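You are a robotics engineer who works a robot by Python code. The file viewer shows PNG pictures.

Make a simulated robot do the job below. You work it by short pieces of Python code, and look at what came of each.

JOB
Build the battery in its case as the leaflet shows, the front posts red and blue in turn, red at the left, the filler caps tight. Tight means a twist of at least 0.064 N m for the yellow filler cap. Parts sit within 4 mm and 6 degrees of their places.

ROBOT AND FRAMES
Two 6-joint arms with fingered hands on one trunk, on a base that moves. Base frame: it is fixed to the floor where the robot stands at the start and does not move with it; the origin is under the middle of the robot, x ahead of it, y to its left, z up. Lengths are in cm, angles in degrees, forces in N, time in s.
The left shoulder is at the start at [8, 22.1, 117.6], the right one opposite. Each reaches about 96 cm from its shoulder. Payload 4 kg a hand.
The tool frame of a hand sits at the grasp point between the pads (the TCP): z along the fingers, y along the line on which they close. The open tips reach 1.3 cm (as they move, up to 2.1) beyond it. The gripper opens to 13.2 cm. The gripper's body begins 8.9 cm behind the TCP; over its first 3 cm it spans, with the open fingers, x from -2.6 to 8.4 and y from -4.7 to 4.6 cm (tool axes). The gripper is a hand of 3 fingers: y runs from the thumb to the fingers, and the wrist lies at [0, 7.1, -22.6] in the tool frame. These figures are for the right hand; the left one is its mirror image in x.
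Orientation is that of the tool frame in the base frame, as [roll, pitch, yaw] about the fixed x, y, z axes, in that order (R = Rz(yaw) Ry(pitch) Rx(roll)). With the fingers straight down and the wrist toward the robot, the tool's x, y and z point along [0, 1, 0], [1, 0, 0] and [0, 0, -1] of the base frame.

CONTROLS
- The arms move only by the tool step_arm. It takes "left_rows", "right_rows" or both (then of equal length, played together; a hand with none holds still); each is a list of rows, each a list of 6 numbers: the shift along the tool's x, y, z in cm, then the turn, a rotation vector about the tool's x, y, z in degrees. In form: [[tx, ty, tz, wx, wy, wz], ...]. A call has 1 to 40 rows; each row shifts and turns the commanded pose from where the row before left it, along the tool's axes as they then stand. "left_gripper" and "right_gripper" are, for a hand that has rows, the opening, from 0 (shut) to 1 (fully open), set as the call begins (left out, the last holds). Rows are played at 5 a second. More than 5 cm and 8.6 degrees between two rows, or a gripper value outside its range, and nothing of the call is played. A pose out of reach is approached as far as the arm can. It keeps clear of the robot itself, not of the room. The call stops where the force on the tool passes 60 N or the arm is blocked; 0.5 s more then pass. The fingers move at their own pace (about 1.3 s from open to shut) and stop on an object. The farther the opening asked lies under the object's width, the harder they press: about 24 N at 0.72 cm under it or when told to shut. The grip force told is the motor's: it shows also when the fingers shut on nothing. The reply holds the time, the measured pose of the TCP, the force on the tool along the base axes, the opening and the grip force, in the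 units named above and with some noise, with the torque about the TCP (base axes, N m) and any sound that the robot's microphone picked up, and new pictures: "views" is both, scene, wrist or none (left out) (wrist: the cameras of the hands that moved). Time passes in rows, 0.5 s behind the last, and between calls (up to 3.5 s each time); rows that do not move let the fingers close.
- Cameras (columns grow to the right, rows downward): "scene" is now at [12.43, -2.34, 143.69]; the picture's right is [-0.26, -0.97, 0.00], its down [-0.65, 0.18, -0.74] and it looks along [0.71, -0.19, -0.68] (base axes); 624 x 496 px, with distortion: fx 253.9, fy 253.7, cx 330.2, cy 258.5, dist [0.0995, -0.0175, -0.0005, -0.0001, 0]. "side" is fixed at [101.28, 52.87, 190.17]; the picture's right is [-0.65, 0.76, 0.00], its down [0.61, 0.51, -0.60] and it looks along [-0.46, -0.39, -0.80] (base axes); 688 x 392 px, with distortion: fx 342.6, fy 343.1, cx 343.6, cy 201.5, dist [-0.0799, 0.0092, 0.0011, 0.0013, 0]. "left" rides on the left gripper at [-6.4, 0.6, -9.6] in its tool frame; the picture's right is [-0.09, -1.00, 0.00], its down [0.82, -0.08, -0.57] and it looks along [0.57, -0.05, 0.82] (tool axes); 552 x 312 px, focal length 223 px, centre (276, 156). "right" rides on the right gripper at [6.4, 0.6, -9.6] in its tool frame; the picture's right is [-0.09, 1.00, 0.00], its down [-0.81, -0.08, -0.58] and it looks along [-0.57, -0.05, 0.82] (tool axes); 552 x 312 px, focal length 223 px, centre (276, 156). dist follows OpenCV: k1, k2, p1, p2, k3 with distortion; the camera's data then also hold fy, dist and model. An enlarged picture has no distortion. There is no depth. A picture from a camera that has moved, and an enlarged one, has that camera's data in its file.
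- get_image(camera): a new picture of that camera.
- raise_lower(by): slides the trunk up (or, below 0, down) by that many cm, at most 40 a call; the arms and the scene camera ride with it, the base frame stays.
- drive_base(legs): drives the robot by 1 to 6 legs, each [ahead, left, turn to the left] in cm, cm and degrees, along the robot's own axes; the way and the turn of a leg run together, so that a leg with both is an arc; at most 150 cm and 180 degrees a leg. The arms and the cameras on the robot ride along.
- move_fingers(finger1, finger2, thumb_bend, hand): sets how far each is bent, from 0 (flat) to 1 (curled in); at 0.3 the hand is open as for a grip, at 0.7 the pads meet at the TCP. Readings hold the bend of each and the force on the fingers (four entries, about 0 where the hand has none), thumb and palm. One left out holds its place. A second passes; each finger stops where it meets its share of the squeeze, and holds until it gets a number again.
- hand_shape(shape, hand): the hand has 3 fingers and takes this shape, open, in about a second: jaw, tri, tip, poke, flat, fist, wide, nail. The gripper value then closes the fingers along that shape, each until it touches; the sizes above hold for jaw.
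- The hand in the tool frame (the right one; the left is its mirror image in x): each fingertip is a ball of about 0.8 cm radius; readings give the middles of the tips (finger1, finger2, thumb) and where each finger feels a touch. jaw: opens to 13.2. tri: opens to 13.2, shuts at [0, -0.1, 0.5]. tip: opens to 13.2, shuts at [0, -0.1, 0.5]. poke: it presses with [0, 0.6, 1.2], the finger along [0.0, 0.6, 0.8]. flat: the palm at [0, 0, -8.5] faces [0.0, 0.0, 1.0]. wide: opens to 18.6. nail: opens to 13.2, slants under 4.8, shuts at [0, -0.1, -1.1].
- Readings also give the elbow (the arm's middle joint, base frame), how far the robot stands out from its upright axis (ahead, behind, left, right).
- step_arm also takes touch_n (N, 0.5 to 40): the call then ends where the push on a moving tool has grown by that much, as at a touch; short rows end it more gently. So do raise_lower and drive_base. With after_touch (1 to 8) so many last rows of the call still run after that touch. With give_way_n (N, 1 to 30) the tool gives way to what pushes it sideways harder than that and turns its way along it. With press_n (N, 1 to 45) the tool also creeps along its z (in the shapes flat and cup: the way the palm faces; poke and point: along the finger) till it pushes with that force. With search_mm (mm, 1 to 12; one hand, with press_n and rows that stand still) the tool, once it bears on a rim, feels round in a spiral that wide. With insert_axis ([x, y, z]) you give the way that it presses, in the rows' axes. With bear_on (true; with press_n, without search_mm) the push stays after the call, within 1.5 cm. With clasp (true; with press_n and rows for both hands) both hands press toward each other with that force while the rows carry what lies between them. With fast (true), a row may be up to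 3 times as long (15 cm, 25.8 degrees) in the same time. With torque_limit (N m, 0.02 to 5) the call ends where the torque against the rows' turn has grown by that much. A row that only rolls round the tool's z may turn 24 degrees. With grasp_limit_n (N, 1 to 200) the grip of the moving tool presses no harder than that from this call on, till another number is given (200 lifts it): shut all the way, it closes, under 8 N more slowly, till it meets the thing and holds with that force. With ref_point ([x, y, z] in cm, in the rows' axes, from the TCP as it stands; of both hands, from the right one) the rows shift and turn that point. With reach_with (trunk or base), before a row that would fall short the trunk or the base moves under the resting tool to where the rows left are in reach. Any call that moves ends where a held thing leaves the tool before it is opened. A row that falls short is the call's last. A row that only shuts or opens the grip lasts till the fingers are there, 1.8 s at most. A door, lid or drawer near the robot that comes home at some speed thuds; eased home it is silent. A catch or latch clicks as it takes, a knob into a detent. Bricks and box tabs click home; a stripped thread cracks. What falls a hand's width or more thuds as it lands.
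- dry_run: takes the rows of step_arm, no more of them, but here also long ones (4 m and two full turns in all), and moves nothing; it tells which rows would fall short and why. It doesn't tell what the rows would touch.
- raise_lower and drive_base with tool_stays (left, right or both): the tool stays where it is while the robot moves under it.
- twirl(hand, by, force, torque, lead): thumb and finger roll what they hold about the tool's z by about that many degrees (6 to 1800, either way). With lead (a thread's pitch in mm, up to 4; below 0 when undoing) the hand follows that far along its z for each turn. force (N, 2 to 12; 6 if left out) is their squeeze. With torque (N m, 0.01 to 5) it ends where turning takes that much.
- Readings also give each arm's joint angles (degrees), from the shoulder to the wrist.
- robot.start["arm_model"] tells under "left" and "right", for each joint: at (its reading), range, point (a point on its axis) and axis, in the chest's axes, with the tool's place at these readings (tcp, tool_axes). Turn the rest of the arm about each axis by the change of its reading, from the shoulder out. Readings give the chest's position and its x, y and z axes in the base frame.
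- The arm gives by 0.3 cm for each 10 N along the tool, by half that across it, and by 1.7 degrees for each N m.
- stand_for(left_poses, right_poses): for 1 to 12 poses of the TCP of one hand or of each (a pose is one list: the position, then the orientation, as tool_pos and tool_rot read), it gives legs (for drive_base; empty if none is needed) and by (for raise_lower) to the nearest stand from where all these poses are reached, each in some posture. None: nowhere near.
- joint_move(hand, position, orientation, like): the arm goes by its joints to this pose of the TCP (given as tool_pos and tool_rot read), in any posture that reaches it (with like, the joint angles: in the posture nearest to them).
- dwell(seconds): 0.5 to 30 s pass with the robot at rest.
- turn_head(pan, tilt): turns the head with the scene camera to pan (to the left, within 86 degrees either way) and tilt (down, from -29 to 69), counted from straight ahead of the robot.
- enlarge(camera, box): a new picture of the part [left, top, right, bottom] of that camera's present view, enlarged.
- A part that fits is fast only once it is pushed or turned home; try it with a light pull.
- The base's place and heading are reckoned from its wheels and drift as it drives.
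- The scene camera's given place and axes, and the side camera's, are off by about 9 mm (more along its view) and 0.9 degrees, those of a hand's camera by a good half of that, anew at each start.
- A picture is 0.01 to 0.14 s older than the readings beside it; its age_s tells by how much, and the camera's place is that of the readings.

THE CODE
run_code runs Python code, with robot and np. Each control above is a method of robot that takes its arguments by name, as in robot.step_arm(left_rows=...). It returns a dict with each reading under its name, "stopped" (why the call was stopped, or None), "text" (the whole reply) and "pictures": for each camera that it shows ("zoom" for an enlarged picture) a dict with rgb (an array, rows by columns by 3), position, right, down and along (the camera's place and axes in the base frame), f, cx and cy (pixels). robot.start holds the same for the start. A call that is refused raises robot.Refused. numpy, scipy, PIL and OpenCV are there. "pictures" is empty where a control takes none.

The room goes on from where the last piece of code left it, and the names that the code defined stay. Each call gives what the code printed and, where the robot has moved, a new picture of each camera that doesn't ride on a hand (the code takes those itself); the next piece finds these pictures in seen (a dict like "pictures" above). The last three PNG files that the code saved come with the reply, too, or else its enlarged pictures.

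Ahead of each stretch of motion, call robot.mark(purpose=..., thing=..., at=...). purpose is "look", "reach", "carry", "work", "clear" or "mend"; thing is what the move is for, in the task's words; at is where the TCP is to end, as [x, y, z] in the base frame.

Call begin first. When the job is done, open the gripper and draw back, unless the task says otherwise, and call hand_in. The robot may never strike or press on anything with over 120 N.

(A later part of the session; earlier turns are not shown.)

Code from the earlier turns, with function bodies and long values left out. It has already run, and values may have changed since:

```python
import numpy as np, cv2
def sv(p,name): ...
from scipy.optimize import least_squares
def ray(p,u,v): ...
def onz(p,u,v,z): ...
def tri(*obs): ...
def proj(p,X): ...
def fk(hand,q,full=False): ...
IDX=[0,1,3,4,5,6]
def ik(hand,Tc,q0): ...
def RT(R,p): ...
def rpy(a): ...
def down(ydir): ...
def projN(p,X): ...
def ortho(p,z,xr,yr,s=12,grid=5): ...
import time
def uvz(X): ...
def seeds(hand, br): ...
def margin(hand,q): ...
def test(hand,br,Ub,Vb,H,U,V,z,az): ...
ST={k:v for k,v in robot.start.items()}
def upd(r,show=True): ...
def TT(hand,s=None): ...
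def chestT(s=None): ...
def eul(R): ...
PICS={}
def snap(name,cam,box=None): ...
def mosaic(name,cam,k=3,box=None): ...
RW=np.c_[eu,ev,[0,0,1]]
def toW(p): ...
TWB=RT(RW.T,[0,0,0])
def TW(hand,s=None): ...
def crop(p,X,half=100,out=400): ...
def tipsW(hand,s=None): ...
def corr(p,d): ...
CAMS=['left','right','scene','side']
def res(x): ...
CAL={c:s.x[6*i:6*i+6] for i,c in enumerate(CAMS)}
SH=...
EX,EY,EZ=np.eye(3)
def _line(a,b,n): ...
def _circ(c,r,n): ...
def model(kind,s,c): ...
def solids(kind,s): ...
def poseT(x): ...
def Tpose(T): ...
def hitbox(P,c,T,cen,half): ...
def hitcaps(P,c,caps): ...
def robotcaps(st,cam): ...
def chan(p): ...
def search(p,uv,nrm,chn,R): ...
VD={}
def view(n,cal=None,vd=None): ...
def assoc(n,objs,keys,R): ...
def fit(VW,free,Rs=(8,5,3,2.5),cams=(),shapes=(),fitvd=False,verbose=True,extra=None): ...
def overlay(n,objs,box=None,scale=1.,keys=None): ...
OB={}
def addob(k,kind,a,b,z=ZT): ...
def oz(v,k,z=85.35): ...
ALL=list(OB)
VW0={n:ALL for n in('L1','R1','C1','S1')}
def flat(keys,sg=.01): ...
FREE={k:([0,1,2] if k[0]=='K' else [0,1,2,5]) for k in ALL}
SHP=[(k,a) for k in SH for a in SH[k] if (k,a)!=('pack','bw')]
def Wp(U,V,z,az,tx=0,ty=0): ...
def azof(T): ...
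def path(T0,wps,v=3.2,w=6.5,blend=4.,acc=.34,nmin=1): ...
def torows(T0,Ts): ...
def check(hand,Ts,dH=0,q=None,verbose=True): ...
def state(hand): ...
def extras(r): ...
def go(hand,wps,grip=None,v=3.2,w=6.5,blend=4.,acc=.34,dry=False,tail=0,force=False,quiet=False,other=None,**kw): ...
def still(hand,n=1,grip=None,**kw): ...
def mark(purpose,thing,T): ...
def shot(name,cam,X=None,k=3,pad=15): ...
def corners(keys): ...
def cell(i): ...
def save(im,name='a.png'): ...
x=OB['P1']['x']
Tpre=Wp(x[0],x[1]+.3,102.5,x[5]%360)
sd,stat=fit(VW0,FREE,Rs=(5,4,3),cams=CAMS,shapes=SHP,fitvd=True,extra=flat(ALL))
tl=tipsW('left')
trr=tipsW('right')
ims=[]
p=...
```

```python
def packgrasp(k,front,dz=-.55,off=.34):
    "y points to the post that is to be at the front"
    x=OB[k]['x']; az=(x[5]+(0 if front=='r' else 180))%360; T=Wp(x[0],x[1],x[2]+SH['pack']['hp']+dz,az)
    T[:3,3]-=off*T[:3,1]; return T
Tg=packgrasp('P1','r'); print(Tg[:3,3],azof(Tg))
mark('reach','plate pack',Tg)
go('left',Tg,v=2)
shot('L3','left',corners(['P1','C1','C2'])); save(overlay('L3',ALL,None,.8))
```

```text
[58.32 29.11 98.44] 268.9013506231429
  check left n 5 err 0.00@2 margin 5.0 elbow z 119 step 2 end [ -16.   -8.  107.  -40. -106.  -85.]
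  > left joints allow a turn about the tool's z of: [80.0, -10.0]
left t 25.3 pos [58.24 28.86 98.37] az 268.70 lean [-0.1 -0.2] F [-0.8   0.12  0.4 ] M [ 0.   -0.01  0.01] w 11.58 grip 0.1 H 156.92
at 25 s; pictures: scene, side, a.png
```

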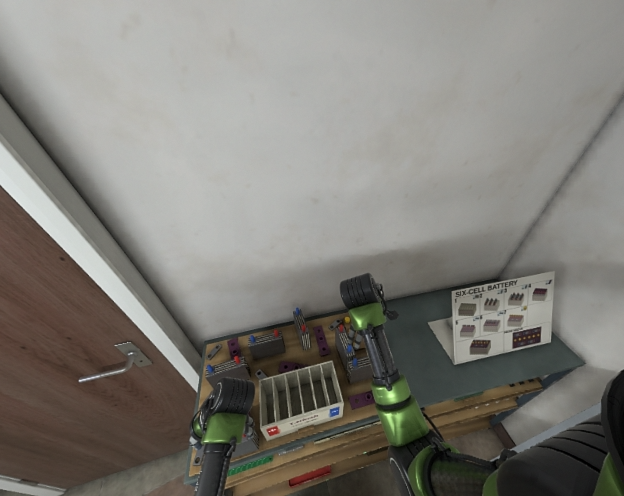

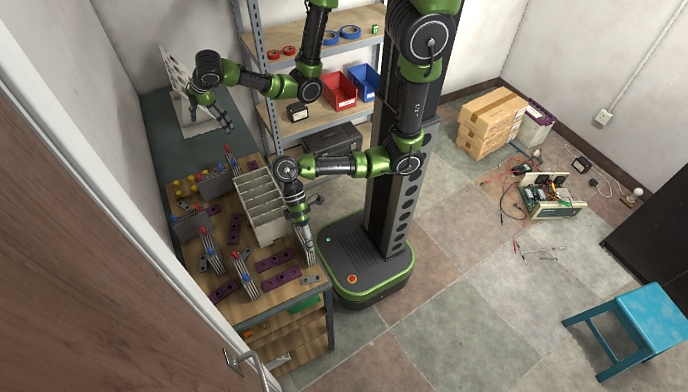

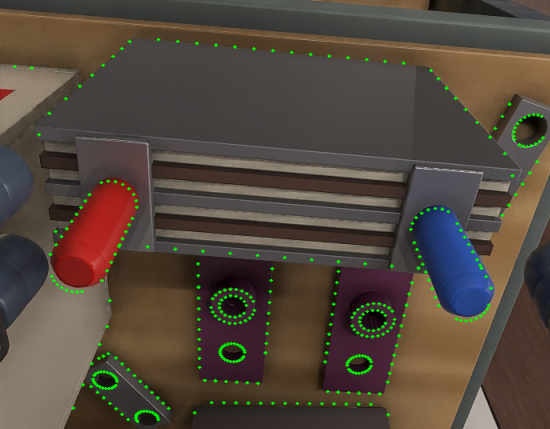

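```python
CM={'left':np.array([-6.4,.6,-9.6]),'right':np.array([6.4,.6,-9.6])}
for n in ('L1','L2','L3'):
    p=PICS[n]; T=TW('left',p['st']); print(n,T[:3,:3].T@(p['position']-T[:3,3]),(T[:3,:3].T@np.c_[p['right'],p['down'],p['along']]).ravel().round(4))
shot('L3','left'); VW0['L3']=ALL
fit({'L3':ALL},{},Rs=(12,8,4),fitvd=True); print(VD['L3'])
sd,stat=fit(VW0,FREE,Rs=(5,4,3),cams=CAMS,shapes=SHP,fitvd=True,extra=flat(ALL))
print(CAL); print({n:VD[n] for n in('L1','L2','L3')})
for k in('P1','P2','case'): print(k,OB[k]['x'][[0,1,2,5]])
def inhand(k,hand): return Tpose(np.linalg.inv(TW(hand))@poseT(OB[k]['x']))
print(inhand('P1','left'),ST['left_fingertips'])
p=view('L3'); im=PICS['L3']['rgb'].copy()
for t in tipsW('left'):
    u=projN(p,t); cv2.circle(im,(int(u[0]),int(u[1])),int(.85/((t-p['position'])@p['along'])*p['f']),(255,255,0),1)
save(im[100:650,250:1400])
```

```text
L1 [-6.53  0.52 -9.57] [-0.09  0.81  0.57 -1.   -0.08 -0.05  0.   -0.58  0.82]
L2 [-6.45  0.58 -9.76] [-0.09  0.81  0.57 -1.   -0.08 -0.05  0.   -0.58  0.82]
L3 [-6.57  0.37 -9.68] [-0.09  0.81  0.57 -1.   -0.07 -0.05  0.   -0.58  0.82]
L3 pts 503 med px 0.28; 
[-0.08  0.11 -0.04  0.13  0.16 -0.09]
L1 pts 1196 med px 0.19; R1 pts 1295 med px 0.27; C1 pts 1284 med px 0.17; S1 pts 1741 med px 0.18; L2 pts 650 med px 0.20; L3 pts 502 med px 0.25; 
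{'left': array([-0.25, -0.08, -0.14,  0.48,  0.1 , -0.13]), 'right': array([-0.26, -0.47, -0.51,  0.12,  0.28, -0.01]), 'scene': array([-0.4 ,  0.21,  0.45, -0.28,  0.01,  0.27]), 'side': array([ 0.81,  0.5 ,  0.48,  0.38,  0.09, -0.73])}
{'L1': array([ 0.02, -0.03, -0.01,  0.  , -0.08, -0.03]), 'L2': array([ 0.02, -0.02,  0.03, -0.05, -0.02,  0.08]), 'L3': array([-0.04,  0.05, -0.03,  0.08,  0.11, -0.06])}
P1 [ 58.22  28.75  84.49 -91.12]
P2 [ 79.5   30.99  84.49 -86.56]
case [64.6   7.87 84.49 -0.2 ]
[   0.01    0.06   13.88 -179.9    -0.2    89.82] [[-1.14, 6.52, 0.48], [1.18, 6.53, 0.51], [-0.01, -6.72, 0.37]]
at 25 s; pictures: a.png
```

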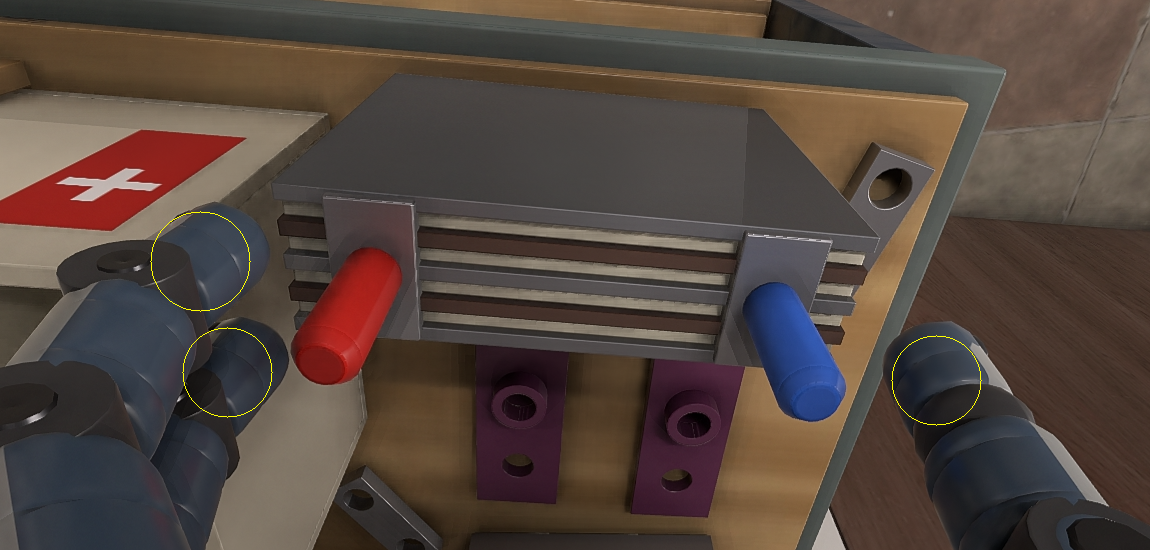

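```python
for i in range(3):
    r=robot.get_image(camera='left'); p=r['pictures']['left']; print([k for k in r if k!='pictures'],r['text'][:200],p['position'],np.round(p['right'],5).tolist(),p['age_s'])
p=robot.start['pictures']['left']; 
for h in('left','right'):
    p=robot.start['pictures'][h]; T=TT(h,robot.start); print(T[:3,:3].T@(p['position']-T[:3,3]),(T[:3,:3].T@np.c_[p['right'],p['down'],p['along']]).round(4).tolist())
for n in ('L1','L2','L3','R1','R2'):
    p=PICS[n]; h=p['cam']; T=TW(h,p['st']); Tf=TWB@chestT(p['st'])@fk(h,p['st'][h+'_joint angles'])
    print(n,T[:3,:3].T@(p['position']-T[:3,3]),(T[:3,:3].T@np.c_[p['right'],p['down'],p['along']]).round(4).tolist(),'fk',Tf[:3,3]-T[:3,3])
```

```text
['stopped', 'text', 'taken'] taken [ 58.52   8.25 108.06] [0.2943, 0.9557, -0.0047] 0.037
['stopped', 'text', 'taken'] taken [ 58.52   8.25 108.06] [0.2943, 0.9557, -0.0047] 0.037
['stopped', 'text', 'taken'] taken [ 58.52   8.25 108.06] [0.2943, 0.9557, -0.0047] 0.037
[-6.24  0.56 -9.53] [[-0.0923, 0.8153, 0.5715], [-0.9957, -0.0752, -0.0537], [-0.0008, -0.574, 0.8188]]
[ 6.46  0.64 -9.77] [[-0.0928, -0.8162, -0.5702], [0.9956, -0.0757, -0.0536], [0.0006, -0.5727, 0.8198]]
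L1 [-6.53  0.52 -9.57] [[-0.0931, 0.8132, 0.5745], [-0.9957, -0.0761, -0.0537], [0.0, -0.577, 0.8168]] fk [-0.29 -0.03  0.04]
L2 [-6.45  0.58 -9.76] [[-0.0934, 0.8144, 0.5727], [-0.9956, -0.0766, -0.0535], [0.0003, -0.5752, 0.818]] fk [-0.17 -0.15  0.22]
L3 [-6.57  0.37 -9.68] [[-0.0903, 0.8137, 0.5742], [-0.9959, -0.0746, -0.0509], [0.0014, -0.5765, 0.8171]] fk [-0.29  0.02  0.25]
R1 [ 6.33  0.51 -9.65] [[-0.0937, -0.8147, -0.5723], [0.9956, -0.076, -0.0548], [0.0011, -0.5749, 0.8182]] fk [-0.15 -0.    0.25]
R2 [ 6.29  0.55 -9.5 ] [[-0.0929, -0.8137, -0.5738], [0.9957, -0.0744, -0.0556], [0.0025, -0.5765, 0.8171]] fk [-0.28 -0.18  0.13]
at 25 s; pictures: none, as the robot has not moved
```

```python
still('left',1,grip=0.5,grasp_limit_n=16); print(ST['left_fingertips'],ST['left_finger forces'],ST['left_bend'])
p=robot.get_image(camera='right')['pictures']['right']; print(RW.T@p['position'],PICS['R2']['position'],TW('right')[:3,3])
shot('L4','left',np.r_[corners(['P1']),tipsW('left')],pad=30); print(PICS['L4']['position'],PICS['L3']['position'])
save(overlay('L4',ALL,None,1))
```

```text
> left joints allow a turn about the tool's z of: [80.0, -10.0]
left t 26.8 pos [58.26 28.86 98.37] az 269.20 lean [-0.1  0.2] F [-0.25 -0.74  1.  ] M [ 0.03  0.04 -0.01] w 8.3 grip 15.6 H 156.92
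[[-1.16, 5.09, 0.46], [1.19, 4.46, 0.48], [-0.05, -5.25, 0.39]] [2.7, 2.1, 0.1, 0.0, 1.9, 0.1] [0.44, 0.48, 0.44]
[ 65.94 -18.68 124.56] [ 65.95 -18.63 124.56] [ 71.02 -15.14 114.92]
[ 51.8   28.52 108.09] [ 51.68  28.67 108.06]
at 27 s; pictures: scene, side, a.png
```

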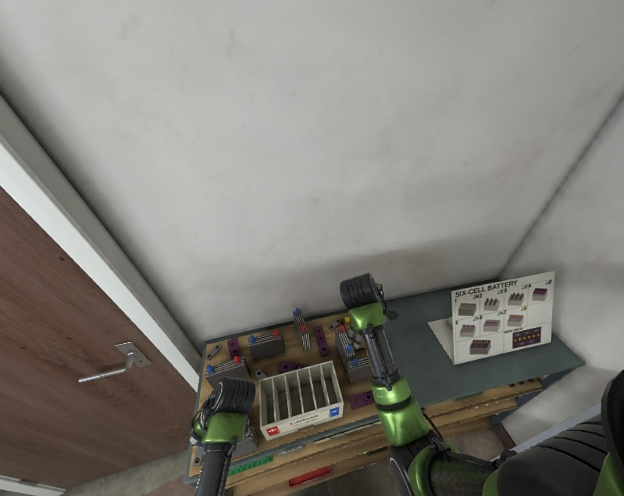

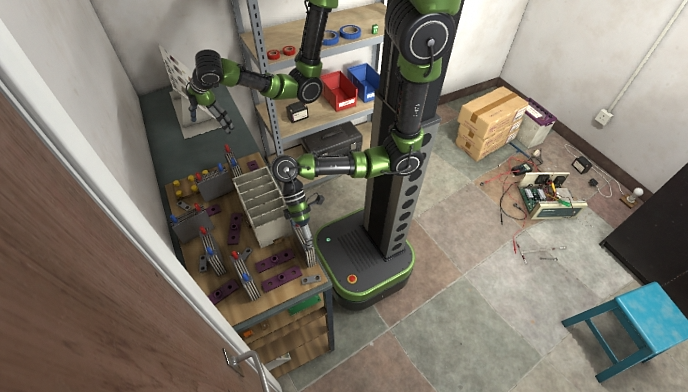

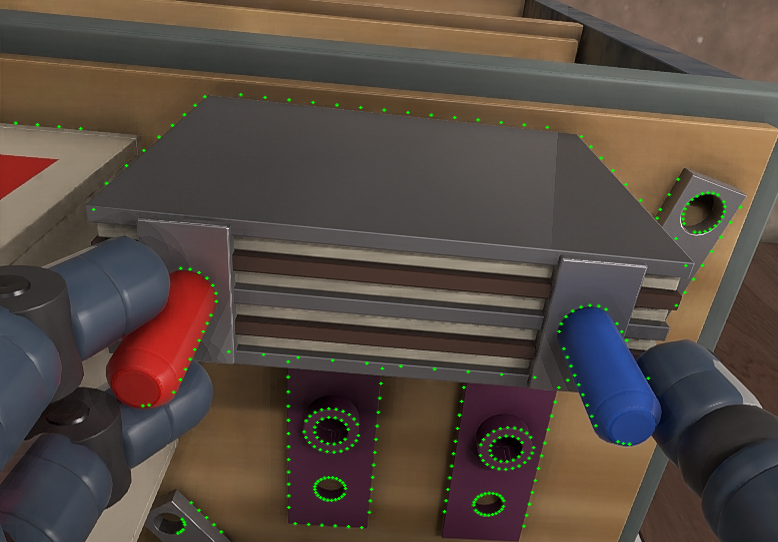

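```python
r=upd(robot.dwell(seconds=0.5)); state('left'); print(ST['left_fingertips'],ST['left_finger forces'],ST['left_bend']); print([l for l in r['text'].split('\n') if 'touch' in l])
tl=tipsW('left'); shot('S3','side',tl,6,10); shot('C3','scene',tl,6,10); shot('L4','left',np.r_[corners(['P1']),tl],pad=45)
save(np.hstack([crop(view('S3'),tl.mean(0),150,500),crop(view('C3'),tl.mean(0),150,500)]),'a.png')
save(PICS['L4']['rgb'],'b.png')
```

```text
left t 27.3 pos [58.1  29.3  98.46] az 269.30 lean [0.  0.3] F [1.16 5.91 3.6 ] M [ 0.11  0.02 -0.08] w 5.34 grip 0.1 H 156.91
[[-1.07, 3.47, 0.43], [1.27, 2.91, 0.33], [0.01, -3.73, 0.27]] [0.1, 0.0, 0.1, 0.0, 6.2, 0.0] [0.55, 0.58, 0.52]
['left_touch: [-, -, [-0.06, -2.94, 0.35]]']
at 28 s; pictures: scene, side, a.png, b.png
```

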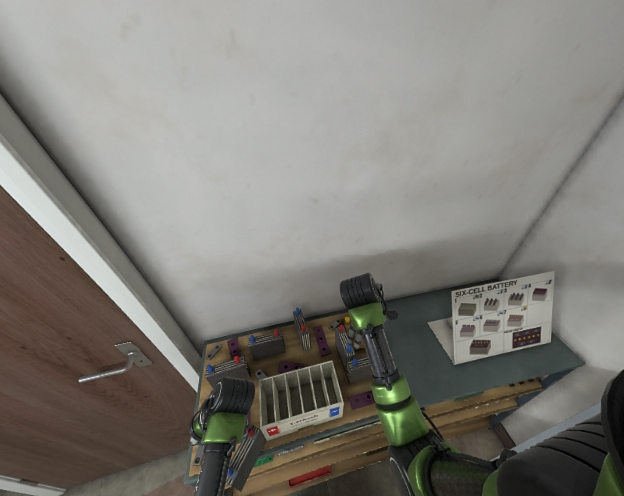

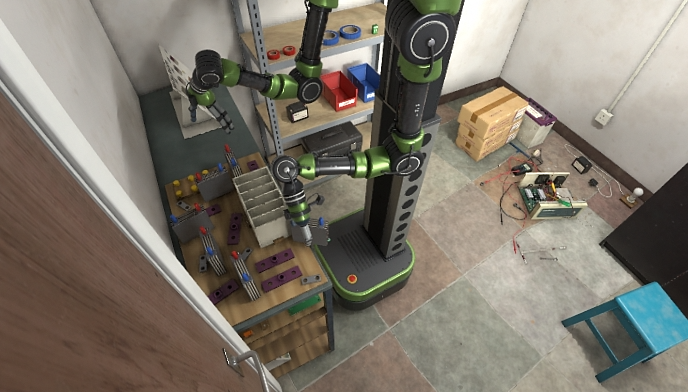

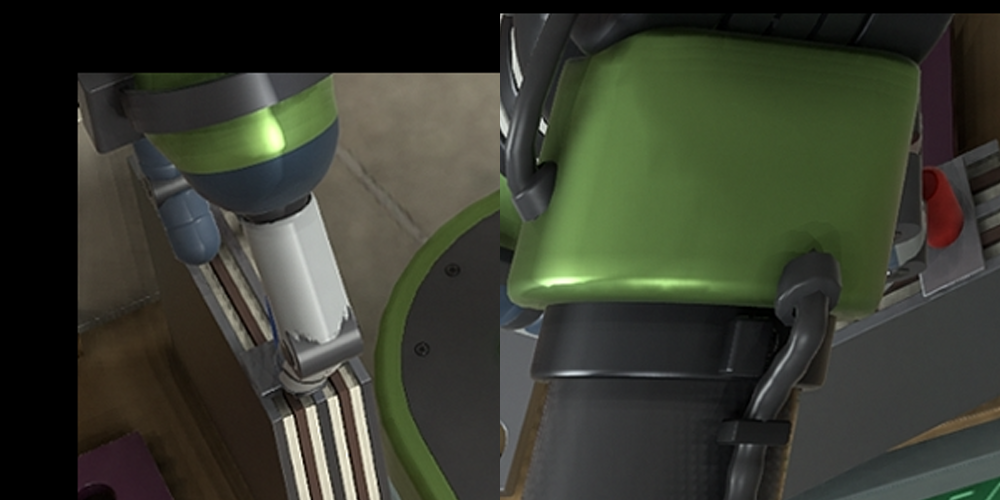

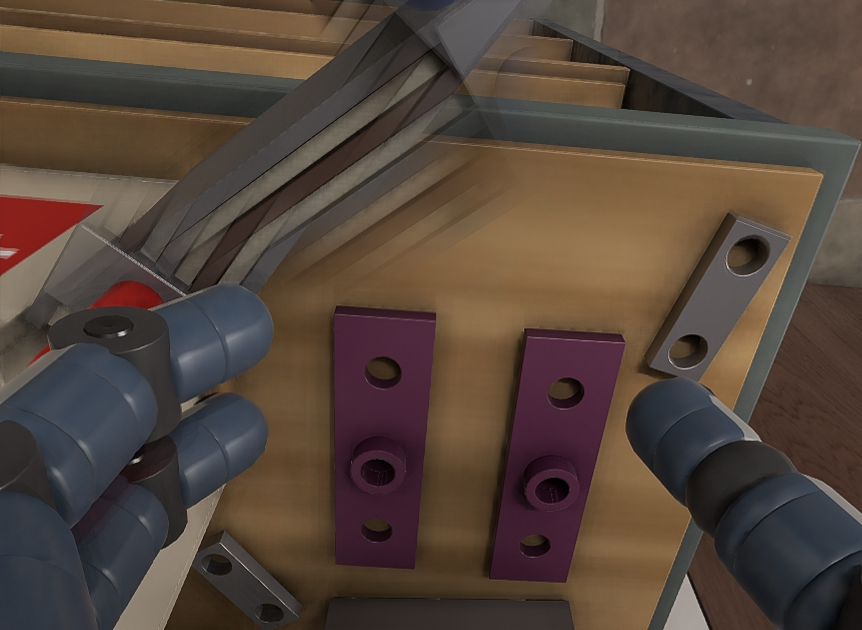

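```python
sv(robot.get_image(camera='left')['pictures']['left'],'a.png')
r=robot.enlarge(camera='side',box=[250,170,420,300]); sv(r['pictures']['zoom'],'b.png')
r=robot.enlarge(camera='scene',box=[170,375,320,496]); sv(r['pictures']['zoom'],'c.png'); print(r['text'])
```

```text
4.36 times; it has an f, cx and cy of its own
at 28 s; pictures: a.png, b.png, c.png
```

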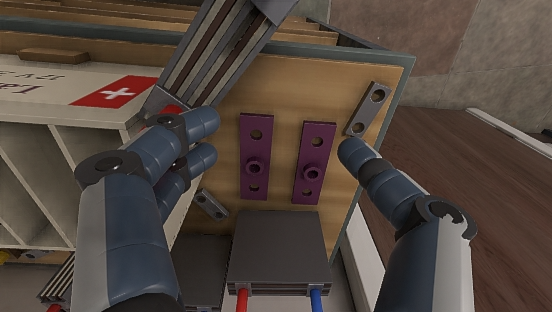

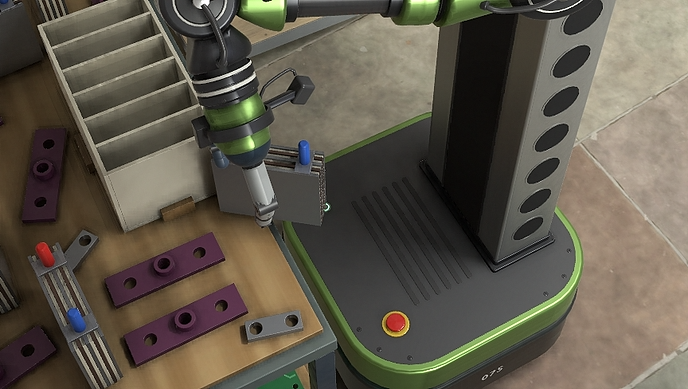

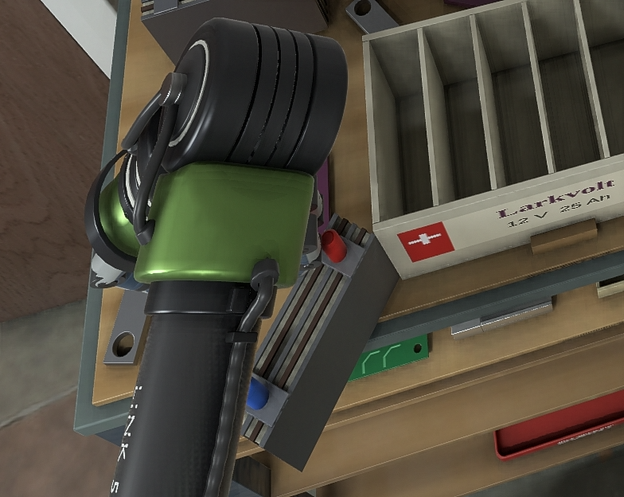

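```python
Xp=np.array([[48,18,84],[62,36,84],[48,18,100],[62,36,100],[48,36,100],[62,18,84],[75,20,97],[75,36,85]],float)
shot('S4','side',Xp,6,10); shot('C4','scene',Xp,6,10); shot('L5','left')
def pk(p): 
    q=toW(dict(p)); return q
zs=pk(robot.enlarge(camera='side',box=[250,170,420,300])['pictures']['zoom']); zs=corr(zs,CAL['side'])
zc=pk(robot.enlarge(camera='scene',box=[170,375,320,496])['pictures']['zoom']); zc=corr(zc,CAL['scene'])
b=onz(zs,304,143,98.97); rr=onz(zc,326,235,98.97); print(b,rr,np.linalg.norm(b-rr))
P1old=OB['P1']['x'].copy(); addob('P1','pack',rr,b,84.49)
VWn={n:ALL for n in('S4','C4','L5')}
sd,stat=fit(VWn,{'P1':[0,1,2,3,4,5]},Rs=(12,8,5,3),fitvd=True); print(OB['P1']['x'],[(n,stat.get((n,'P1'))) for n in VWn],{n:VD[n] for n in VWn})
print('board edge',[onz(view('L1'),*q,84.49) for q in((97,497),(850,8))],[onz(view('C1'),*q,84.49) for q in((120,834),(930,600))])
save(overlay('L5',ALL,[250,0,1300,560],1),'a.png'); save(overlay('C4',ALL,None,1),'b.png')
```

```text
[50.84 27.88 98.97] [57.81 22.76 98.97] 8.65260096181965
S4 pts 743 med px 0.21; C4 pts 311 med px 0.24; L5 pts 482 med px 0.24; 
[ 54.41  25.34  84.47   0.68  -0.33 -37.51] [('S4', (54, np.float64(0.2187013518438392))), ('C4', (43, np.float64(0.2382834272740746))), ('L5', (22, np.float64(0.3850722683511523)))] {'S4': array([ 0.  ,  0.01, -0.01,  0.01, -0.  , -0.01]), 'C4': array([-0.  , -0.  , -0.01, -0.02,  0.01,  0.03]), 'L5': array([ 0.02,  0.01,  0.07, -0.14,  0.  ,  0.03])}
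board edge [array([ 55.86, -25.68,  84.49]), array([56.08, 33.82, 84.49])] [array([55.99, 35.9 , 84.49]), array([ 55.63, -14.72,  84.49])]
at 28 s; pictures: a.png, b.png
```

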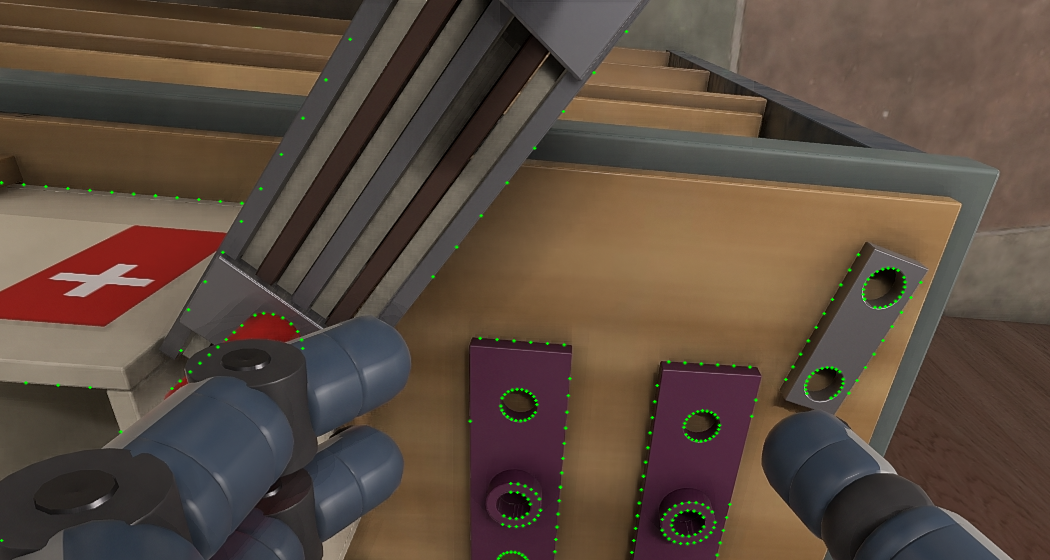

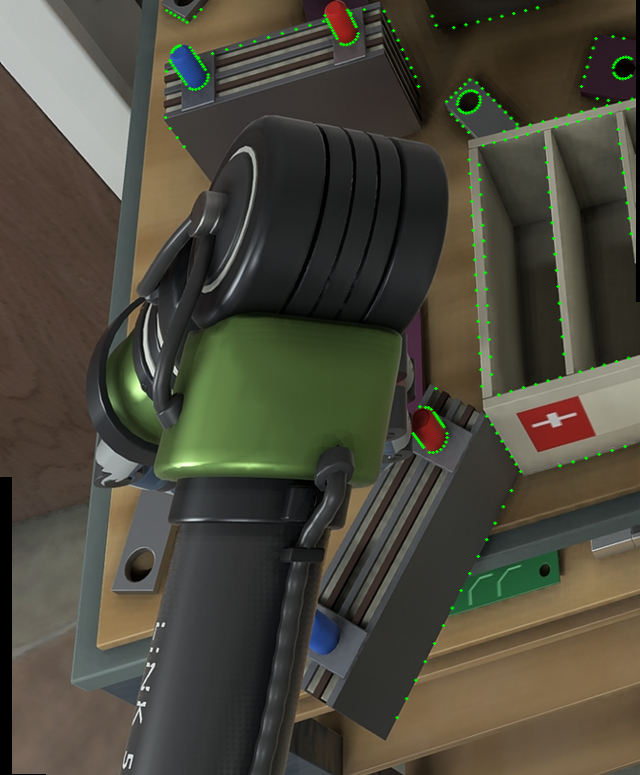

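```python
x_before=OB['P1']['x'].copy()
r=upd(robot.dwell(seconds=0.5)); print('\n'.join(l for l in r['text'].split('\n') if l.startswith(('t:','left'))))
shot('S4','side',Xp,6,10); shot('C4','scene',Xp,6,10); shot('L5','left')
sd,stat=fit(VWn,{'P1':[0,1,2,3,4,5]},Rs=(8,5,3),fitvd=True); print(x_before,OB['P1']['x'])
T=poseT(OB['P1']['x']); print('red top in hand',(np.linalg.inv(TW('left'))@T@[4.2,0,14.48,1])[:3])
p=view('L5'); Th=TW('left')
def onplane(p,u,v,P0,N):
    o,d=ray(p,u,v); return o+d*((P0-o)@N)/(d@N)
for q in((495,358),(325,492)): print((np.linalg.inv(Th)@np.r_[onplane(p,*q,Th[:3,3]-2.1*Th[:3,0],Th[:3,0]),1])[:3])
save(np.hstack([crop(view('C4'),[57.7,23,98],70,500),crop(view('S4'),[57.7,23,98],90,500)]))
```

```text
t: 28.9
left_tool_pos: [64.71, 6.26, 98.45]
left_tool_rot: [180.0, 0.1, -22.0]
left_wrist_force: [-0.2, 2.6, 1.9]
left_mean force: [0.12, 2.13, 1.73]
left_moment: [-0.13, 0.01, -0.06]
left_width: 6.7
left_grip_force: 0.2
left_shape: jaw
left_bend: [0.5, 0.5, 0.5]
left_finger forces: [2.7, 0.1, 0.0, 0.0, 0.0, 0.1]
left_fingertips: [[-1.23, 4.12, 0.49], [1.14, 4.03, 0.57], [0.02, -4.25, 0.41]]
left_touch: [[-0.77, 5.93, -0.97], -, -]
left_joint angles: [-16.1, -8.6, 0.0, 108.0, -40.5, -106.5, -85.0]
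left_elbow: [34.4, 20.22, 119.31]
S4 pts 741 med px 0.20; C4 pts 308 med px 0.22; L5 pts 507 med px 0.21; 
[ 54.41  25.34  84.47   0.68  -0.33 -37.51] [ 54.42  25.32  84.48   0.71  -0.46 -37.54]
red top in hand [-0.51  6.35 -0.54]
[-2.1   5.   -1.17]
[-2.1   5.4  -4.36]
at 29 s; pictures: scene, side, a.png
```

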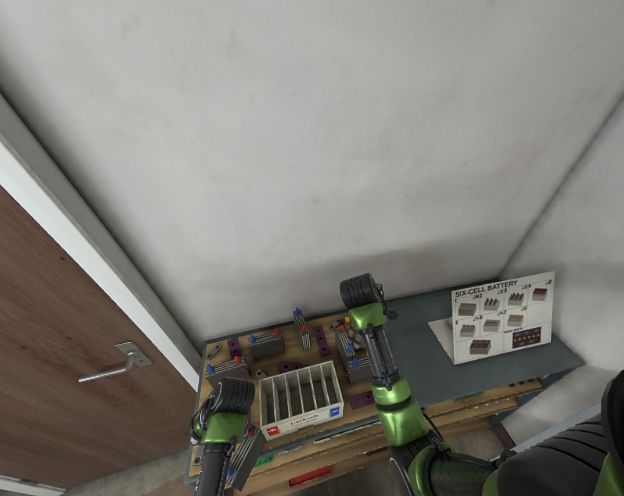

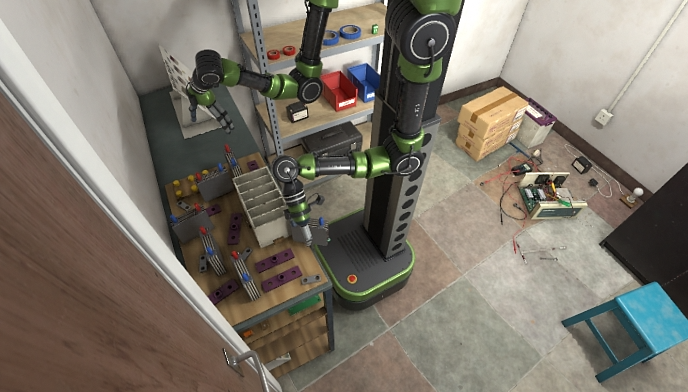

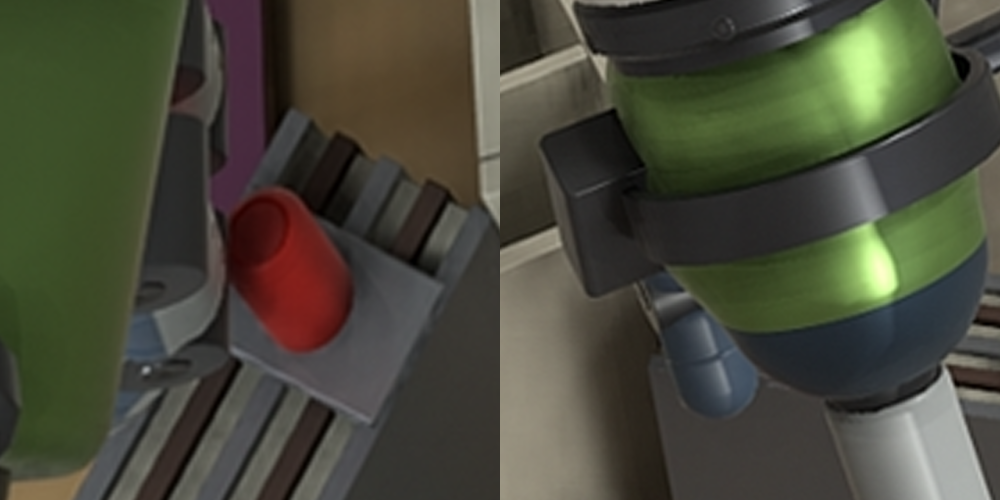

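```python
Tp=poseT(OB['P1']['x']*[1,1,1,0,0,1]); a_=Tp[:3,0]; n_=Tp[:3,1]; c_=Tp[:3,3]
def resc(s,z,phi,dl,sgn=-1):
    zt=np.cos(np.radians(phi))*a_-np.sin(np.radians(phi))*EZ; y=sgn*n_; R=np.c_[np.cross(y,zt),y,zt]
    d=np.radians(dl); z2=np.cos(d)*zt+np.sin(d)*n_; y2=np.cross(z2,R[:,0]); R=np.c_[R[:,0],y2,z2]
    P=c_+s*a_; P[2]=z; return RT(R,P)
Tc=TWB@chestT(); Ci=np.linalg.inv(Tc)
def armcaps(h,q,tips=None,Tc=None):
    Tc=TWB@chestT() if Tc is None else Tc
    T,P=fk(h,q,True); T=Tc@T; P=P@Tc[:3,:3].T+Tc[:3,3]; f=lambda v:T[:3,:3]@np.array(v,float)+T[:3,3]; sx=1 if h=='right' else -1
    C={'upper':(P[1],P[3],6.5),'fore':(P[3],P[5],5.),'wrist':(P[5],P[6],5.5),'body':(P[6],f([0,0,-12]),4.6),'cam':(f([sx*6.6,.6,-10.6]),f([sx*7,.6,-12]),2.2)}
    tips=tips if tips is not None else ST[h+'_fingertips']
    for i,t in enumerate(tips):
        t=np.array(t,float); sg=-1 if i==2 else 1; mid=np.array([t[0],t[1]+sg*(5.6-abs(t[1]))*.55,-4.3]); base=np.array([t[0],sg*3.4,-9.5])
        C['f%d'%i]=(f(t),f(mid),1.05); C['g%d'%i]=(f(mid),f(base),1.2)
    return C
def segd(a,b,c,d):
    A=a+(b-a)*np.linspace(0,1,12)[:,None]; B=c+(d-c)*np.linspace(0,1,12)[:,None]; return np.linalg.norm(A[:,None]-B[None],axis=2).min()
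def boxd(a,b,T,cen,half):
    Ti=np.linalg.inv(T); A=(a+(b-a)*np.linspace(0,1,14)[:,None])@Ti[:3,:3].T+Ti[:3,3]-cen; return np.linalg.norm(np.maximum(np.abs(A)-half,0),axis=1).min()
ENV=[('table',np.eye(4),np.array([76.5,-27,42.25]),np.array([22.5,71.5,42.25])),('wall',np.eye(4),np.array([109.5,0,100]),np.array([10,200,100]))]
def clear(h,q,tips=None,skip=(),other=True,top=4):
    C=armcaps(h,q,tips); out=[]
    if other:
        h2='left' if h=='right' else 'right'; C2=armcaps(h2,ST[h2+'_joint angles'])
        for k,(a,b,r) in C.items():
            for k2,(c,d,r2) in C2.items(): out.append((segd(a,b,c,d)-r-r2,k,'o_'+k2))
    B=list(ENV)+[(k,poseT(o['x']),np.array(cen,float),np.array(hf,float)) for k,o in OB.items() if k not in skip for cen,hf in solids(o['kind'],SH[o['kind']])]
    for k,(a,b,r) in C.items():
        for nm,T,cen,hf in B:
            if nm in('table','wall') or min(np.linalg.norm(T[:3,3]-a),np.linalg.norm(T[:3,3]-b))<32: out.append((boxd(a,b,T,cen,hf)-r,k,nm))
    out.sort(); return [(round(float(d),1),k,k2) for d,k,k2 in out[:top]]
tips8=[[1.2,4.9,.5],[-1.2,4.9,.5],[0,-4.9,.5]]
for phi in(30,40,50):
  for dl in(0,10,20):
    for s_,z in((-3,91),):
        T=resc(s_,z,phi,dl); sols=[]
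        for q0 in([-80,30,0,30,-35,-90,-120],[-80,30,0,30,60,60,0],[-80,30,0,30,-60,60,0],[-80,30,0,30,60,-60,0],[-80,30,0,30,-60,-60,0],[-80,30,0,30,-100,-60,-100]):
            q,e=ik('right',Ci@T,q0)
            if e<.05 and not any(np.abs(q-s2).max()<2 for s2 in sols): sols.append(q)
        print(phi,dl,[q[IDX].round(0).tolist() for q in sols],clear('right',sols[0],tips8) if sols else round(e,1))
print(ST['right_joint angles'])
S_=view('S4'); Sf=corr(toW(dict(seen['side'])),CAL['side'])
print('column foot',[onz(Sf,*q,26) for q in((366,247),(389,267),(405,247))])
```

```text
30 0 [] 0.1
30 10 [[-84.0, 20.0, 38.0, -84.0, -62.0, -129.0], [-84.0, 20.0, 38.0, 96.0, 62.0, 51.0]] [(1.9, 'f0', 'P1'), (1.9, 'g2', 'P1'), (2.0, 'f1', 'P1'), (2.0, 'f2', 'P1')]
30 20 [[-84.0, 13.0, 47.0, -93.0, -56.0, -126.0], [-84.0, 13.0, 47.0, 87.0, 56.0, 54.0]] [(1.4, 'f2', 'P1'), (1.5, 'g2', 'P1'), (1.6, 'f0', 'P1'), (1.7, 'f1', 'P1')]
40 0 [[-80.0, 20.0, 45.0, -68.0, -63.0, -138.0], [-80.0, 20.0, 45.0, 112.0, 63.0, 42.0]] [(0.5, 'fore', 'o_fore'), (1.7, 'cam', 'o_cam'), (1.8, 'g0', 'P1'), (2.1, 'f0', 'P1')]
40 10 [[-81.0, 13.0, 54.0, -75.0, -57.0, -135.0], [-81.0, 13.0, 54.0, 105.0, 57.0, 45.0]] [(1.6, 'g2', 'P1'), (1.9, 'f2', 'P1'), (1.9, 'f0', 'P1'), (2.0, 'f1', 'P1')]
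40 20 [[-82.0, 7.0, 59.0, -84.0, -50.0, -129.0], [-82.0, 7.0, 59.0, 96.0, 50.0, 51.0]] [(1.1, 'g2', 'P1'), (1.2, 'f2', 'P1'), (1.6, 'f0', 'P1'), (1.7, 'f1', 'P1')]
50 0 [[-77.0, 15.0, 59.0, -57.0, -59.0, -144.0], [-77.0, 15.0, 59.0, 123.0, 59.0, 36.0]] [(-0.2, 'fore', 'o_fore'), (0.3, 'cam', 'o_cam'), (1.3, 'body', 'P1'), (1.4, 'wrist', 'o_fore')]
50 10 [[-78.0, 9.0, 65.0, -65.0, -52.0, -140.0], [-78.0, 9.0, 65.0, 115.0, 52.0, 40.0]] [(1.3, 'cam', 'o_cam'), (1.3, 'body', 'P1'), (1.4, 'g2', 'P1'), (1.9, 'f2', 'P1')]
50 20 [[-79.0, 3.0, 68.0, -76.0, -44.0, -131.0], [-79.0, 3.0, 68.0, 104.0, 44.0, 49.0]] [(0.8, 'g2', 'P1'), (1.0, 'f2', 'P1'), (1.6, 'f0', 'P1'), (1.7, 'f1', 'P1')]
[-5.1, 8.9, 0.0, 117.4, -32.4, -99.0, -138.1]
column foot [array([18.14,  9.87, 26.  ]), array([13.56, 25.98, 26.  ]), array([-0.76, 19.95, 26.  ])]
at 29 s; pictures: none, as the robot has not moved
```

```python
Tg=resc(-3,91,36,12); Tpre=resc(-9.2,91.5,36,16); 
qg,e=ik('right',Ci@Tg,[-80,15,0,50,-75,-57,-135]); qp,e2=ik('right',Ci@Tpre,qg); print(qg,e,qp,e2)
q0=np.array(ST['right_joint angles'])
tips10=[[1.2,5.9,.5],[-1.2,5.9,.5],[0,-5.9,.5]]
def fkW(h,q): return TWB@chestT()@fk(h,q)
def bez(Q,n):
    from scipy.special import comb
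    m=len(Q)-1; t=np.linspace(0,1,n)[:,None]; return sum(comb(m,i)*t**i*(1-t)**(m-i)*np.array(Q[i],float) for i in range(m+1))
for Q in ([q0,qp],[q0,[-20,-12,0,112,-50,-85,-135],[-65,-8,0,66,-85,-60,-130],qp]):
    print()
    for q in bez(Q,11):
        T=fkW('right',q); print(q[IDX].round(0),T[:3,3].round(0),clear('right',q,tips10,top=3))
```

```text
[ -82.64   14.1     0.     50.11  -80.15  -57.52 -132.42] 3.370687438047239e-14 [ -89.77   18.46    0.     43.62  -82.35  -60.93 -127.  ] 9.123536214196596e-14

[  -5.    9.  117.  -32.  -99. -138.] [ 71. -15. 115.] [(14.6, 'f1', 'P6'), (14.7, 'f0', 'P6'), (15.4, 'f1', 'P5')]
[ -14.   10.  110.  -37.  -95. -137.] [ 72. -10. 112.] [(12.1, 'f0', 'P6'), (12.4, 'f2', 'P5'), (12.5, 'f1', 'P6')]
[ -22.   11.  103.  -42.  -91. -136.] [ 72.  -5. 110.] [(10.2, 'f2', 'P5'), (10.5, 'f2', 'P5'), (10.6, 'f1', 'case')]
[ -30.   12.   95.  -47.  -88. -135.] [ 72.  -0. 107.] [(4.7, 'wrist', 'o_wrist'), (5.2, 'wrist', 'o_fore'), (5.2, 'fore', 'o_wrist')]
[ -39.   13.   88.  -52.  -84. -134.] [ 71.   5. 104.] [(-2.9, 'wrist', 'o_wrist'), (-2.4, 'wrist', 'o_fore'), (-2.4, 'fore', 'o_wrist')]
[ -47.   14.   81.  -57.  -80. -133.] [ 69.  10. 102.] [(-9.8, 'wrist', 'o_wrist'), (-9.3, 'fore', 'o_wrist'), (-9.2, 'wrist', 'o_fore')]
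[ -56.   15.   73.  -62.  -76. -131.] [ 66.  15. 100.] [(-8.4, 'wrist', 'o_wrist'), (-7.5, 'wrist', 'o_body'), (-6.3, 'body', 'o_wrist')]
[ -64.   16.   66.  -67.  -72. -130.] [63. 20. 98.] [(-7.1, 'wrist', 'o_cam'), (-5.4, 'body', 'o_body'), (-5.1, 'wrist', 'o_body')]
[ -73.   17.   58.  -72.  -69. -129.] [58. 24. 96.] [(-2.1, 'body', 'o_cam'), (-2.0, 'wrist', 'o_cam'), (-1.4, 'fore', 'o_fore')]
[ -81.   18.   51.  -77.  -65. -128.] [53. 28. 94.] [(0.6, 'cam', 'o_cam'), (0.8, 'fore', 'o_fore'), (1.2, 'f2', 'o_f2')]
[ -90.   18.   44.  -82.  -61. -127.] [47. 31. 92.] [(2.4, 'fore', 'o_upper'), (2.8, 'f0', 'P1'), (3.3, 'f1', 'P1')]

[  -5.    9.  117.  -32.  -99. -138.] [ 71. -15. 115.] [(14.6, 'f1', 'P6'), (14.7, 'f0', 'P6'), (15.4, 'f1', 'P5')]
[ -10.    3.  115.  -38.  -95. -137.] [ 68. -14. 110.] [(10.1, 'f1', 'P6'), (10.6, 'f2', 'P6'), (10.8, 'f0', 'P6')]
[ -17.   -1.  110.  -45.  -90. -136.] [ 66. -12. 106.] [(6.9, 'f2', 'P6'), (7.2, 'f2', 'P6'), (7.7, 'f2', 'P5')]
[ -25.   -3.  103.  -51.  -84. -135.] [ 64. -10. 102.] [(2.7, 'f2', 'P6'), (3.3, 'f1', 'case'), (3.5, 'f1', 'case')]
[ -34.   -4.   96.  -58.  -79. -134.] [63. -7. 99.] [(-0.4, 'f1', 'case'), (-0.4, 'f1', 'case'), (0.9, 'f2', 'P6')]
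[ -44.   -4.   87.  -65.  -74. -133.] [63. -3. 96.] [(-0.8, 'f2', 'case'), (-0.2, 'f1', 'case'), (0.1, 'f0', 'case')]
[ -54.   -2.   78.  -71.  -70. -131.] [61.  2. 93.] [(-1.1, 'f2', 'case'), (0.1, 'body', 'case'), (0.3, 'body', 'case')]
[ -63.    1.   68.  -76.  -66. -130.] [60.  8. 91.] [(-1.1, 'f2', 'case'), (-0.7, 'g2', 'case'), (-0.5, 'g2', 'case')]
[ -73.    5.   59.  -80.  -63. -129.] [57. 15. 90.] [(-1.2, 'g2', 'P1'), (-1.1, 'f2', 'P1'), (-1.1, 'f2', 'case')]
[ -82.   11.   51.  -82.  -61. -128.] [53. 23. 90.] [(-1.2, 'g2', 'P1'), (-0.6, 'f2', 'P1'), (0.4, 'g2', 'P1')]
[ -90.   18.   44.  -82.  -61. -127.] [47. 31. 92.] [(2.4, 'fore', 'o_upper'), (2.8, 'f0', 'P1'), (3.3, 'f1', 'P1')]
at 29 s; pictures: none, as the robot has not moved
```

```python
print('column',[onz(zs,*q,24) for q in((421,168),(495,270),(556,237))],[onz(zs,*q,30) for q in((421,168),(495,270),(556,237))])
ENV=ENV[:2]+[('column',np.eye(4),np.array([10.,8.4,90]),np.array([9.,10.,65]))]
C2=armcaps('left',ST['left_joint angles']); LP=[];LR=[]
for k,(a,b,r) in C2.items():
    n=max(2,int(np.linalg.norm(b-a)/1.5)); LP+=list(a+(b-a)*np.linspace(0,1,n)[:,None]); LR+=[r]*n
LP=np.array(LP);LR=np.array(LR)
BX=[(np.linalg.inv(T),c,h) for nm,T,c,h in ENV]+[(np.linalg.inv(poseT(OB[k]['x'])),np.array([0,0,7.25]),np.array([6.1,1.7,7.25])) for k in('P1','P5','P6')]+[(np.linalg.inv(poseT(OB['case']['x'])),np.array([0,0,6.]),np.array([6.7,12.3,6.1]))]
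Tc=TWB@chestT()
def spheres(q):
    C=armcaps('right',q,tips10,Tc); P=[];R=[]
    for k,(a,b,r) in C.items():
        n={'upper':7,'fore':8,'body':3}.get(k,2 if k in('wrist','cam') else 3); P+=list(a+(b-a)*np.linspace(0,1,n)[:,None]); R+=[r]*n
    return np.array(P),np.array(R)
def dists(q):
    P,R=spheres(q); d=[(np.linalg.norm(P[:,None]-LP[None],axis=2)-LR).min(1)-R]
    for Ti,c,h in BX:
        A=np.abs(P@Ti[:3,:3].T+Ti[:3,3]-c)-h; d.append(np.linalg.norm(np.maximum(A,0),axis=1)+np.minimum(A.max(1),0)-R)
    return np.array(d)
Tpre=resc(-8.8,90.8,33,16); qp,e2=ik('right',Ci@Tpre,qg); print(qp,e2,dists(qp).min(1))
def traj(x,n=25):
    Q=[q0]+[np.insert(r,2,0) for r in x.reshape(-1,6)]+[qp]; return bez(Q,n)
xi=np.array([[-10,-25,125,-40,-85,-135],[-50,-40,115,-70,-60,-130],[-95,-15,70,-100,-50,-120]],float).ravel()
def cost(x):
    Q=traj(x); tt=np.linspace(0,1,len(Q)); out=[]
    for q,t in zip(Q[1:-1],tt[1:-1]):
        m=2.8+2.5*min(1,(1-t)*5); out.append(np.maximum(0,m-dists(q)).ravel()*3); out.append([max(0,8-margin('right',q)),max(0,35-abs(q[5]))*.3])
    out.append(np.diff(Q,axis=0).ravel()*.25); return np.concatenate(out)
t0=time.time(); s=least_squares(cost,xi,max_nfev=40,diff_step=1e-3); print(time.time()-t0,s.x.reshape(-1,6))
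for q in traj(s.x,13):
    print(q[IDX].round(0),fkW('right',q)[:3,3].round(0),dists(q).min(1).round(1))
```

```text
column [array([13.31, -4.38, 24.  ]), array([12.49, 21.09, 24.  ]), array([-1.22, 20.64, 24.  ])] [array([15.55, -1.1 , 30.  ]), array([14.76, 23.45, 30.  ]), array([ 1.54, 23.02, 30.  ])]
[ -89.96   21.86    0.     34.95  -86.21  -61.95 -122.98] 1.2425149081940619e-11 [ 2.68  6.84 48.23  1.13  2.71 42.04 39.31 11.78]
13.841942310333252 [[ -31.82  -53.17   87.79  -23.23  -97.37 -127.99]
 [ -67.4    42.26  134.44  -66.36 -134.83 -149.44]
 [ -70.58  -79.57   60.21  -20.02  -35.78 -110.77]]
[  -5.    9.  117.  -32.  -99. -138.] [ 71. -15. 115.] [23.9 29.  24.   7.9 34.1 15.  14.5 17.7]
[ -14.   -6.  110.  -31. -100. -136.] [ 56. -11. 101.] [16.  14.  33.2  7.8 26.  10.   5.2  6.4]
[ -24.  -13.  107.  -33. -102. -135.] [ 48. -10.  97.] [12.6  9.6 39.2  7.6 23.2 14.9 10.7  7.2]
[ -33.  -14.  105.  -35. -103. -135.] [45. -9. 96.] [10.4  9.5 42.3  7.8 20.3 17.5 13.1  6.9]
[ -42.  -14.  104.  -38. -102. -135.] [45. -7. 96.] [ 8.5  9.5 44.3  7.9 17.8 18.9 14.   5.8]
[ -50.  -14.  102.  -41.  -99. -134.] [45. -5. 95.] [ 7.3  8.5 46.5  7.9 16.  19.7 15.   5.3]
[ -57.  -15.   97.  -43.  -94. -132.] [44. -5. 92.] [ 8.7  6.5 47.9  7.9 15.4 21.2 16.6  6.3]
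[ -63.  -18.   90.  -45.  -86. -130.] [42. -6. 88.] [13.3  5.  49.9  7.4 17.1 22.7 17.9  8.2]
[ -69.  -20.   81.  -47.  -77. -127.] [ 41. -10.  83.] [20.2  6.6 52.1  6.7 21.6 24.5 19.7 10.6]
[ -74.  -20.   69.  -51.  -68. -124.] [ 40. -13.  78.] [27.2  7.8 53.3  5.8 26.1 26.7 21.9 13.6]
[ -79.  -16.   57.  -57.  -61. -121.] [ 41. -13.  75.] [30.3  7.1 52.6  4.7 26.8 27.3 22.9 14.8]
[ -84.   -4.   45.  -68.  -58. -121.] [45. -0. 75.] [23.6  4.2 49.7  4.  18.  27.7 24.  12.6]
[ -90.   22.   35.  -86.  -62. -123.] [47. 31. 91.] [ 2.7  6.8 48.2  1.1  2.7 42.  39.3 11.8]
at 29 s; pictures: none, as the robot has not moved
```

```python
ENV[2]=('column',np.eye(4),np.array([7.5,9.,90]),np.array([7.5,13.,65])); BX[2]=(np.eye(4),ENV[2][2],ENV[2][3])
N=12
init=bez([q0,[-15,-20,0,120,-35,-95,-135],[-50,-20,0,105,-45,-95,-135],[-80,-15,0,85,-75,-70,-130],[-100,0,0,60,-95,-60,-125],qp],N+2)[1:-1][:,IDX]
def full(x): return np.array([q0]+[np.insert(r,2,0) for r in x.reshape(-1,6)]+[qp])
def seg(Q,i):
    out=[]
    for f in(.33,.67,1.):
        q=Q[i]+(Q[i+1]-Q[i])*f; t=(i+f)/(N+1); m=2.6+2.4*min(1,(1-t)*4); out+=[np.maximum(0,m-dists(q)).min(0)*0+np.maximum(0,m-dists(q)).sum(0)*3,[max(0,8-margin('right',q)),max(0,35-abs(q[5]))*.3,max(0,32-q[3])]]
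    out.append((Q[i+1]-Q[i])*.25); out.append((fk('right',Q[i+1])[:3,3]-fk('right',Q[i])[:3,3])*.6)
    out.append((Q[i+1]-2*Q[i]+Q[i-1])*.5 if i>0 else np.zeros(7)); return np.concatenate(out)
def cost(x): Q=full(x); return np.concatenate([seg(Q,i) for i in range(N+1)])
m_=len(cost(init.ravel()))//(N+1); sp=np.zeros((m_*(N+1),6*N),bool)
for i in range(N+1): sp[i*m_:(i+1)*m_,max(0,6*(i-2)):6*(i+1)]=True
t0=time.time(); s=least_squares(cost,init.ravel(),jac_sparsity=sp,max_nfev=60); print(time.time()-t0,s.cost)
Qr=full(s.x)
for q in Qr: print(q[IDX].round(0),fkW('right',q)[:3,3].round(0),fkW('right',q)[:3,2].round(1),dists(q).min(1).round(1))
print(dists(qg).min(1))
```

```text
45.40693759918213 175.67059968112738
[  -5.    9.  117.  -32.  -99. -138.] [ 71. -15. 115.] [ 0. -0. -1.] [23.9 29.  24.   8.8 34.1 15.  14.5 17.7]
[ -12.    3.  116.  -37. -101. -137.] [ 65. -12. 111.] [-0.1 -0.1 -1. ] [19.2 24.4 27.9  8.8 28.5 10.6  9.9 12.8]
[ -21.   -2.  114.  -41. -104. -136.] [ 60.  -9. 107.] [-0.2 -0.2 -1. ] [13.1 20.5 31.9  8.8 24.9  9.4  6.5  8.9]
[ -30.   -7.  112.  -43. -105. -135.] [ 54.  -8. 103.] [-0.3 -0.3 -0.9] [ 8.1 17.  36.4  8.5 23.3 12.2  7.6  8. ]
[ -40.  -11.  108.  -45. -105. -134.] [ 49.  -6. 100.] [-0.3 -0.4 -0.8] [ 5.9 13.8 41.2  8.5 19.2 15.4 10.8  5.6]
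[ -50.  -13.  103.  -46. -104. -132.] [46. -5. 97.] [-0.3 -0.5 -0.8] [ 5.4 11.  45.5  8.7 16.1 18.5 13.8  5. ]
[ -61.  -12.   97.  -47.  -99. -131.] [45. -2. 94.] [-0.1 -0.6 -0.8] [ 5.1  8.4 47.2  8.8 13.8 21.1 16.5  5.6]
[ -71.   -9.   89.  -47.  -93. -129.] [44.  2. 91.] [ 0.  -0.6 -0.8] [ 5.1  6.4 48.8  8.8 11.7 24.3 20.1  7.1]
[ -79.   -5.   81.  -49.  -87. -128.] [43.  8. 89.] [ 0.2 -0.6 -0.8] [ 5.4  5.8 50.2  8.5 10.1 29.2 25.6  8.6]
[ -87.   -0.   73.  -51.  -81. -127.] [41. 13. 87.] [ 0.3 -0.5 -0.8] [ 5.4  7.  52.3  7.   8.6 35.1 31.8 10.7]
[ -92.    5.   64.  -55.  -74. -126.] [40. 18. 86.] [ 0.4 -0.5 -0.8] [ 4.9  8.9 54.4  4.8  6.  41.2 37.5 12.9]
[ -94.   11.   55.  -62.  -69. -125.] [40. 24. 87.] [ 0.5 -0.4 -0.8] [ 4.3  9.5 54.9  3.7  3.9 43.9 40.2 15.6]
[ -93.   17.   45.  -73.  -65. -124.] [43. 28. 88.] [ 0.7 -0.3 -0.7] [ 3.5  7.8 52.2  4.4  3.9 43.5 40.3 16.2]
[ -90.   22.   35.  -86.  -62. -123.] [47. 31. 91.] [ 0.8 -0.3 -0.5] [ 2.7  6.8 48.2  5.1  2.7 42.  39.3 11.8]
[ 3.3   5.6  43.31  6.35  1.56 36.76 34.22  6.74]
at 29 s; pictures: none, as the robot has not moved
```

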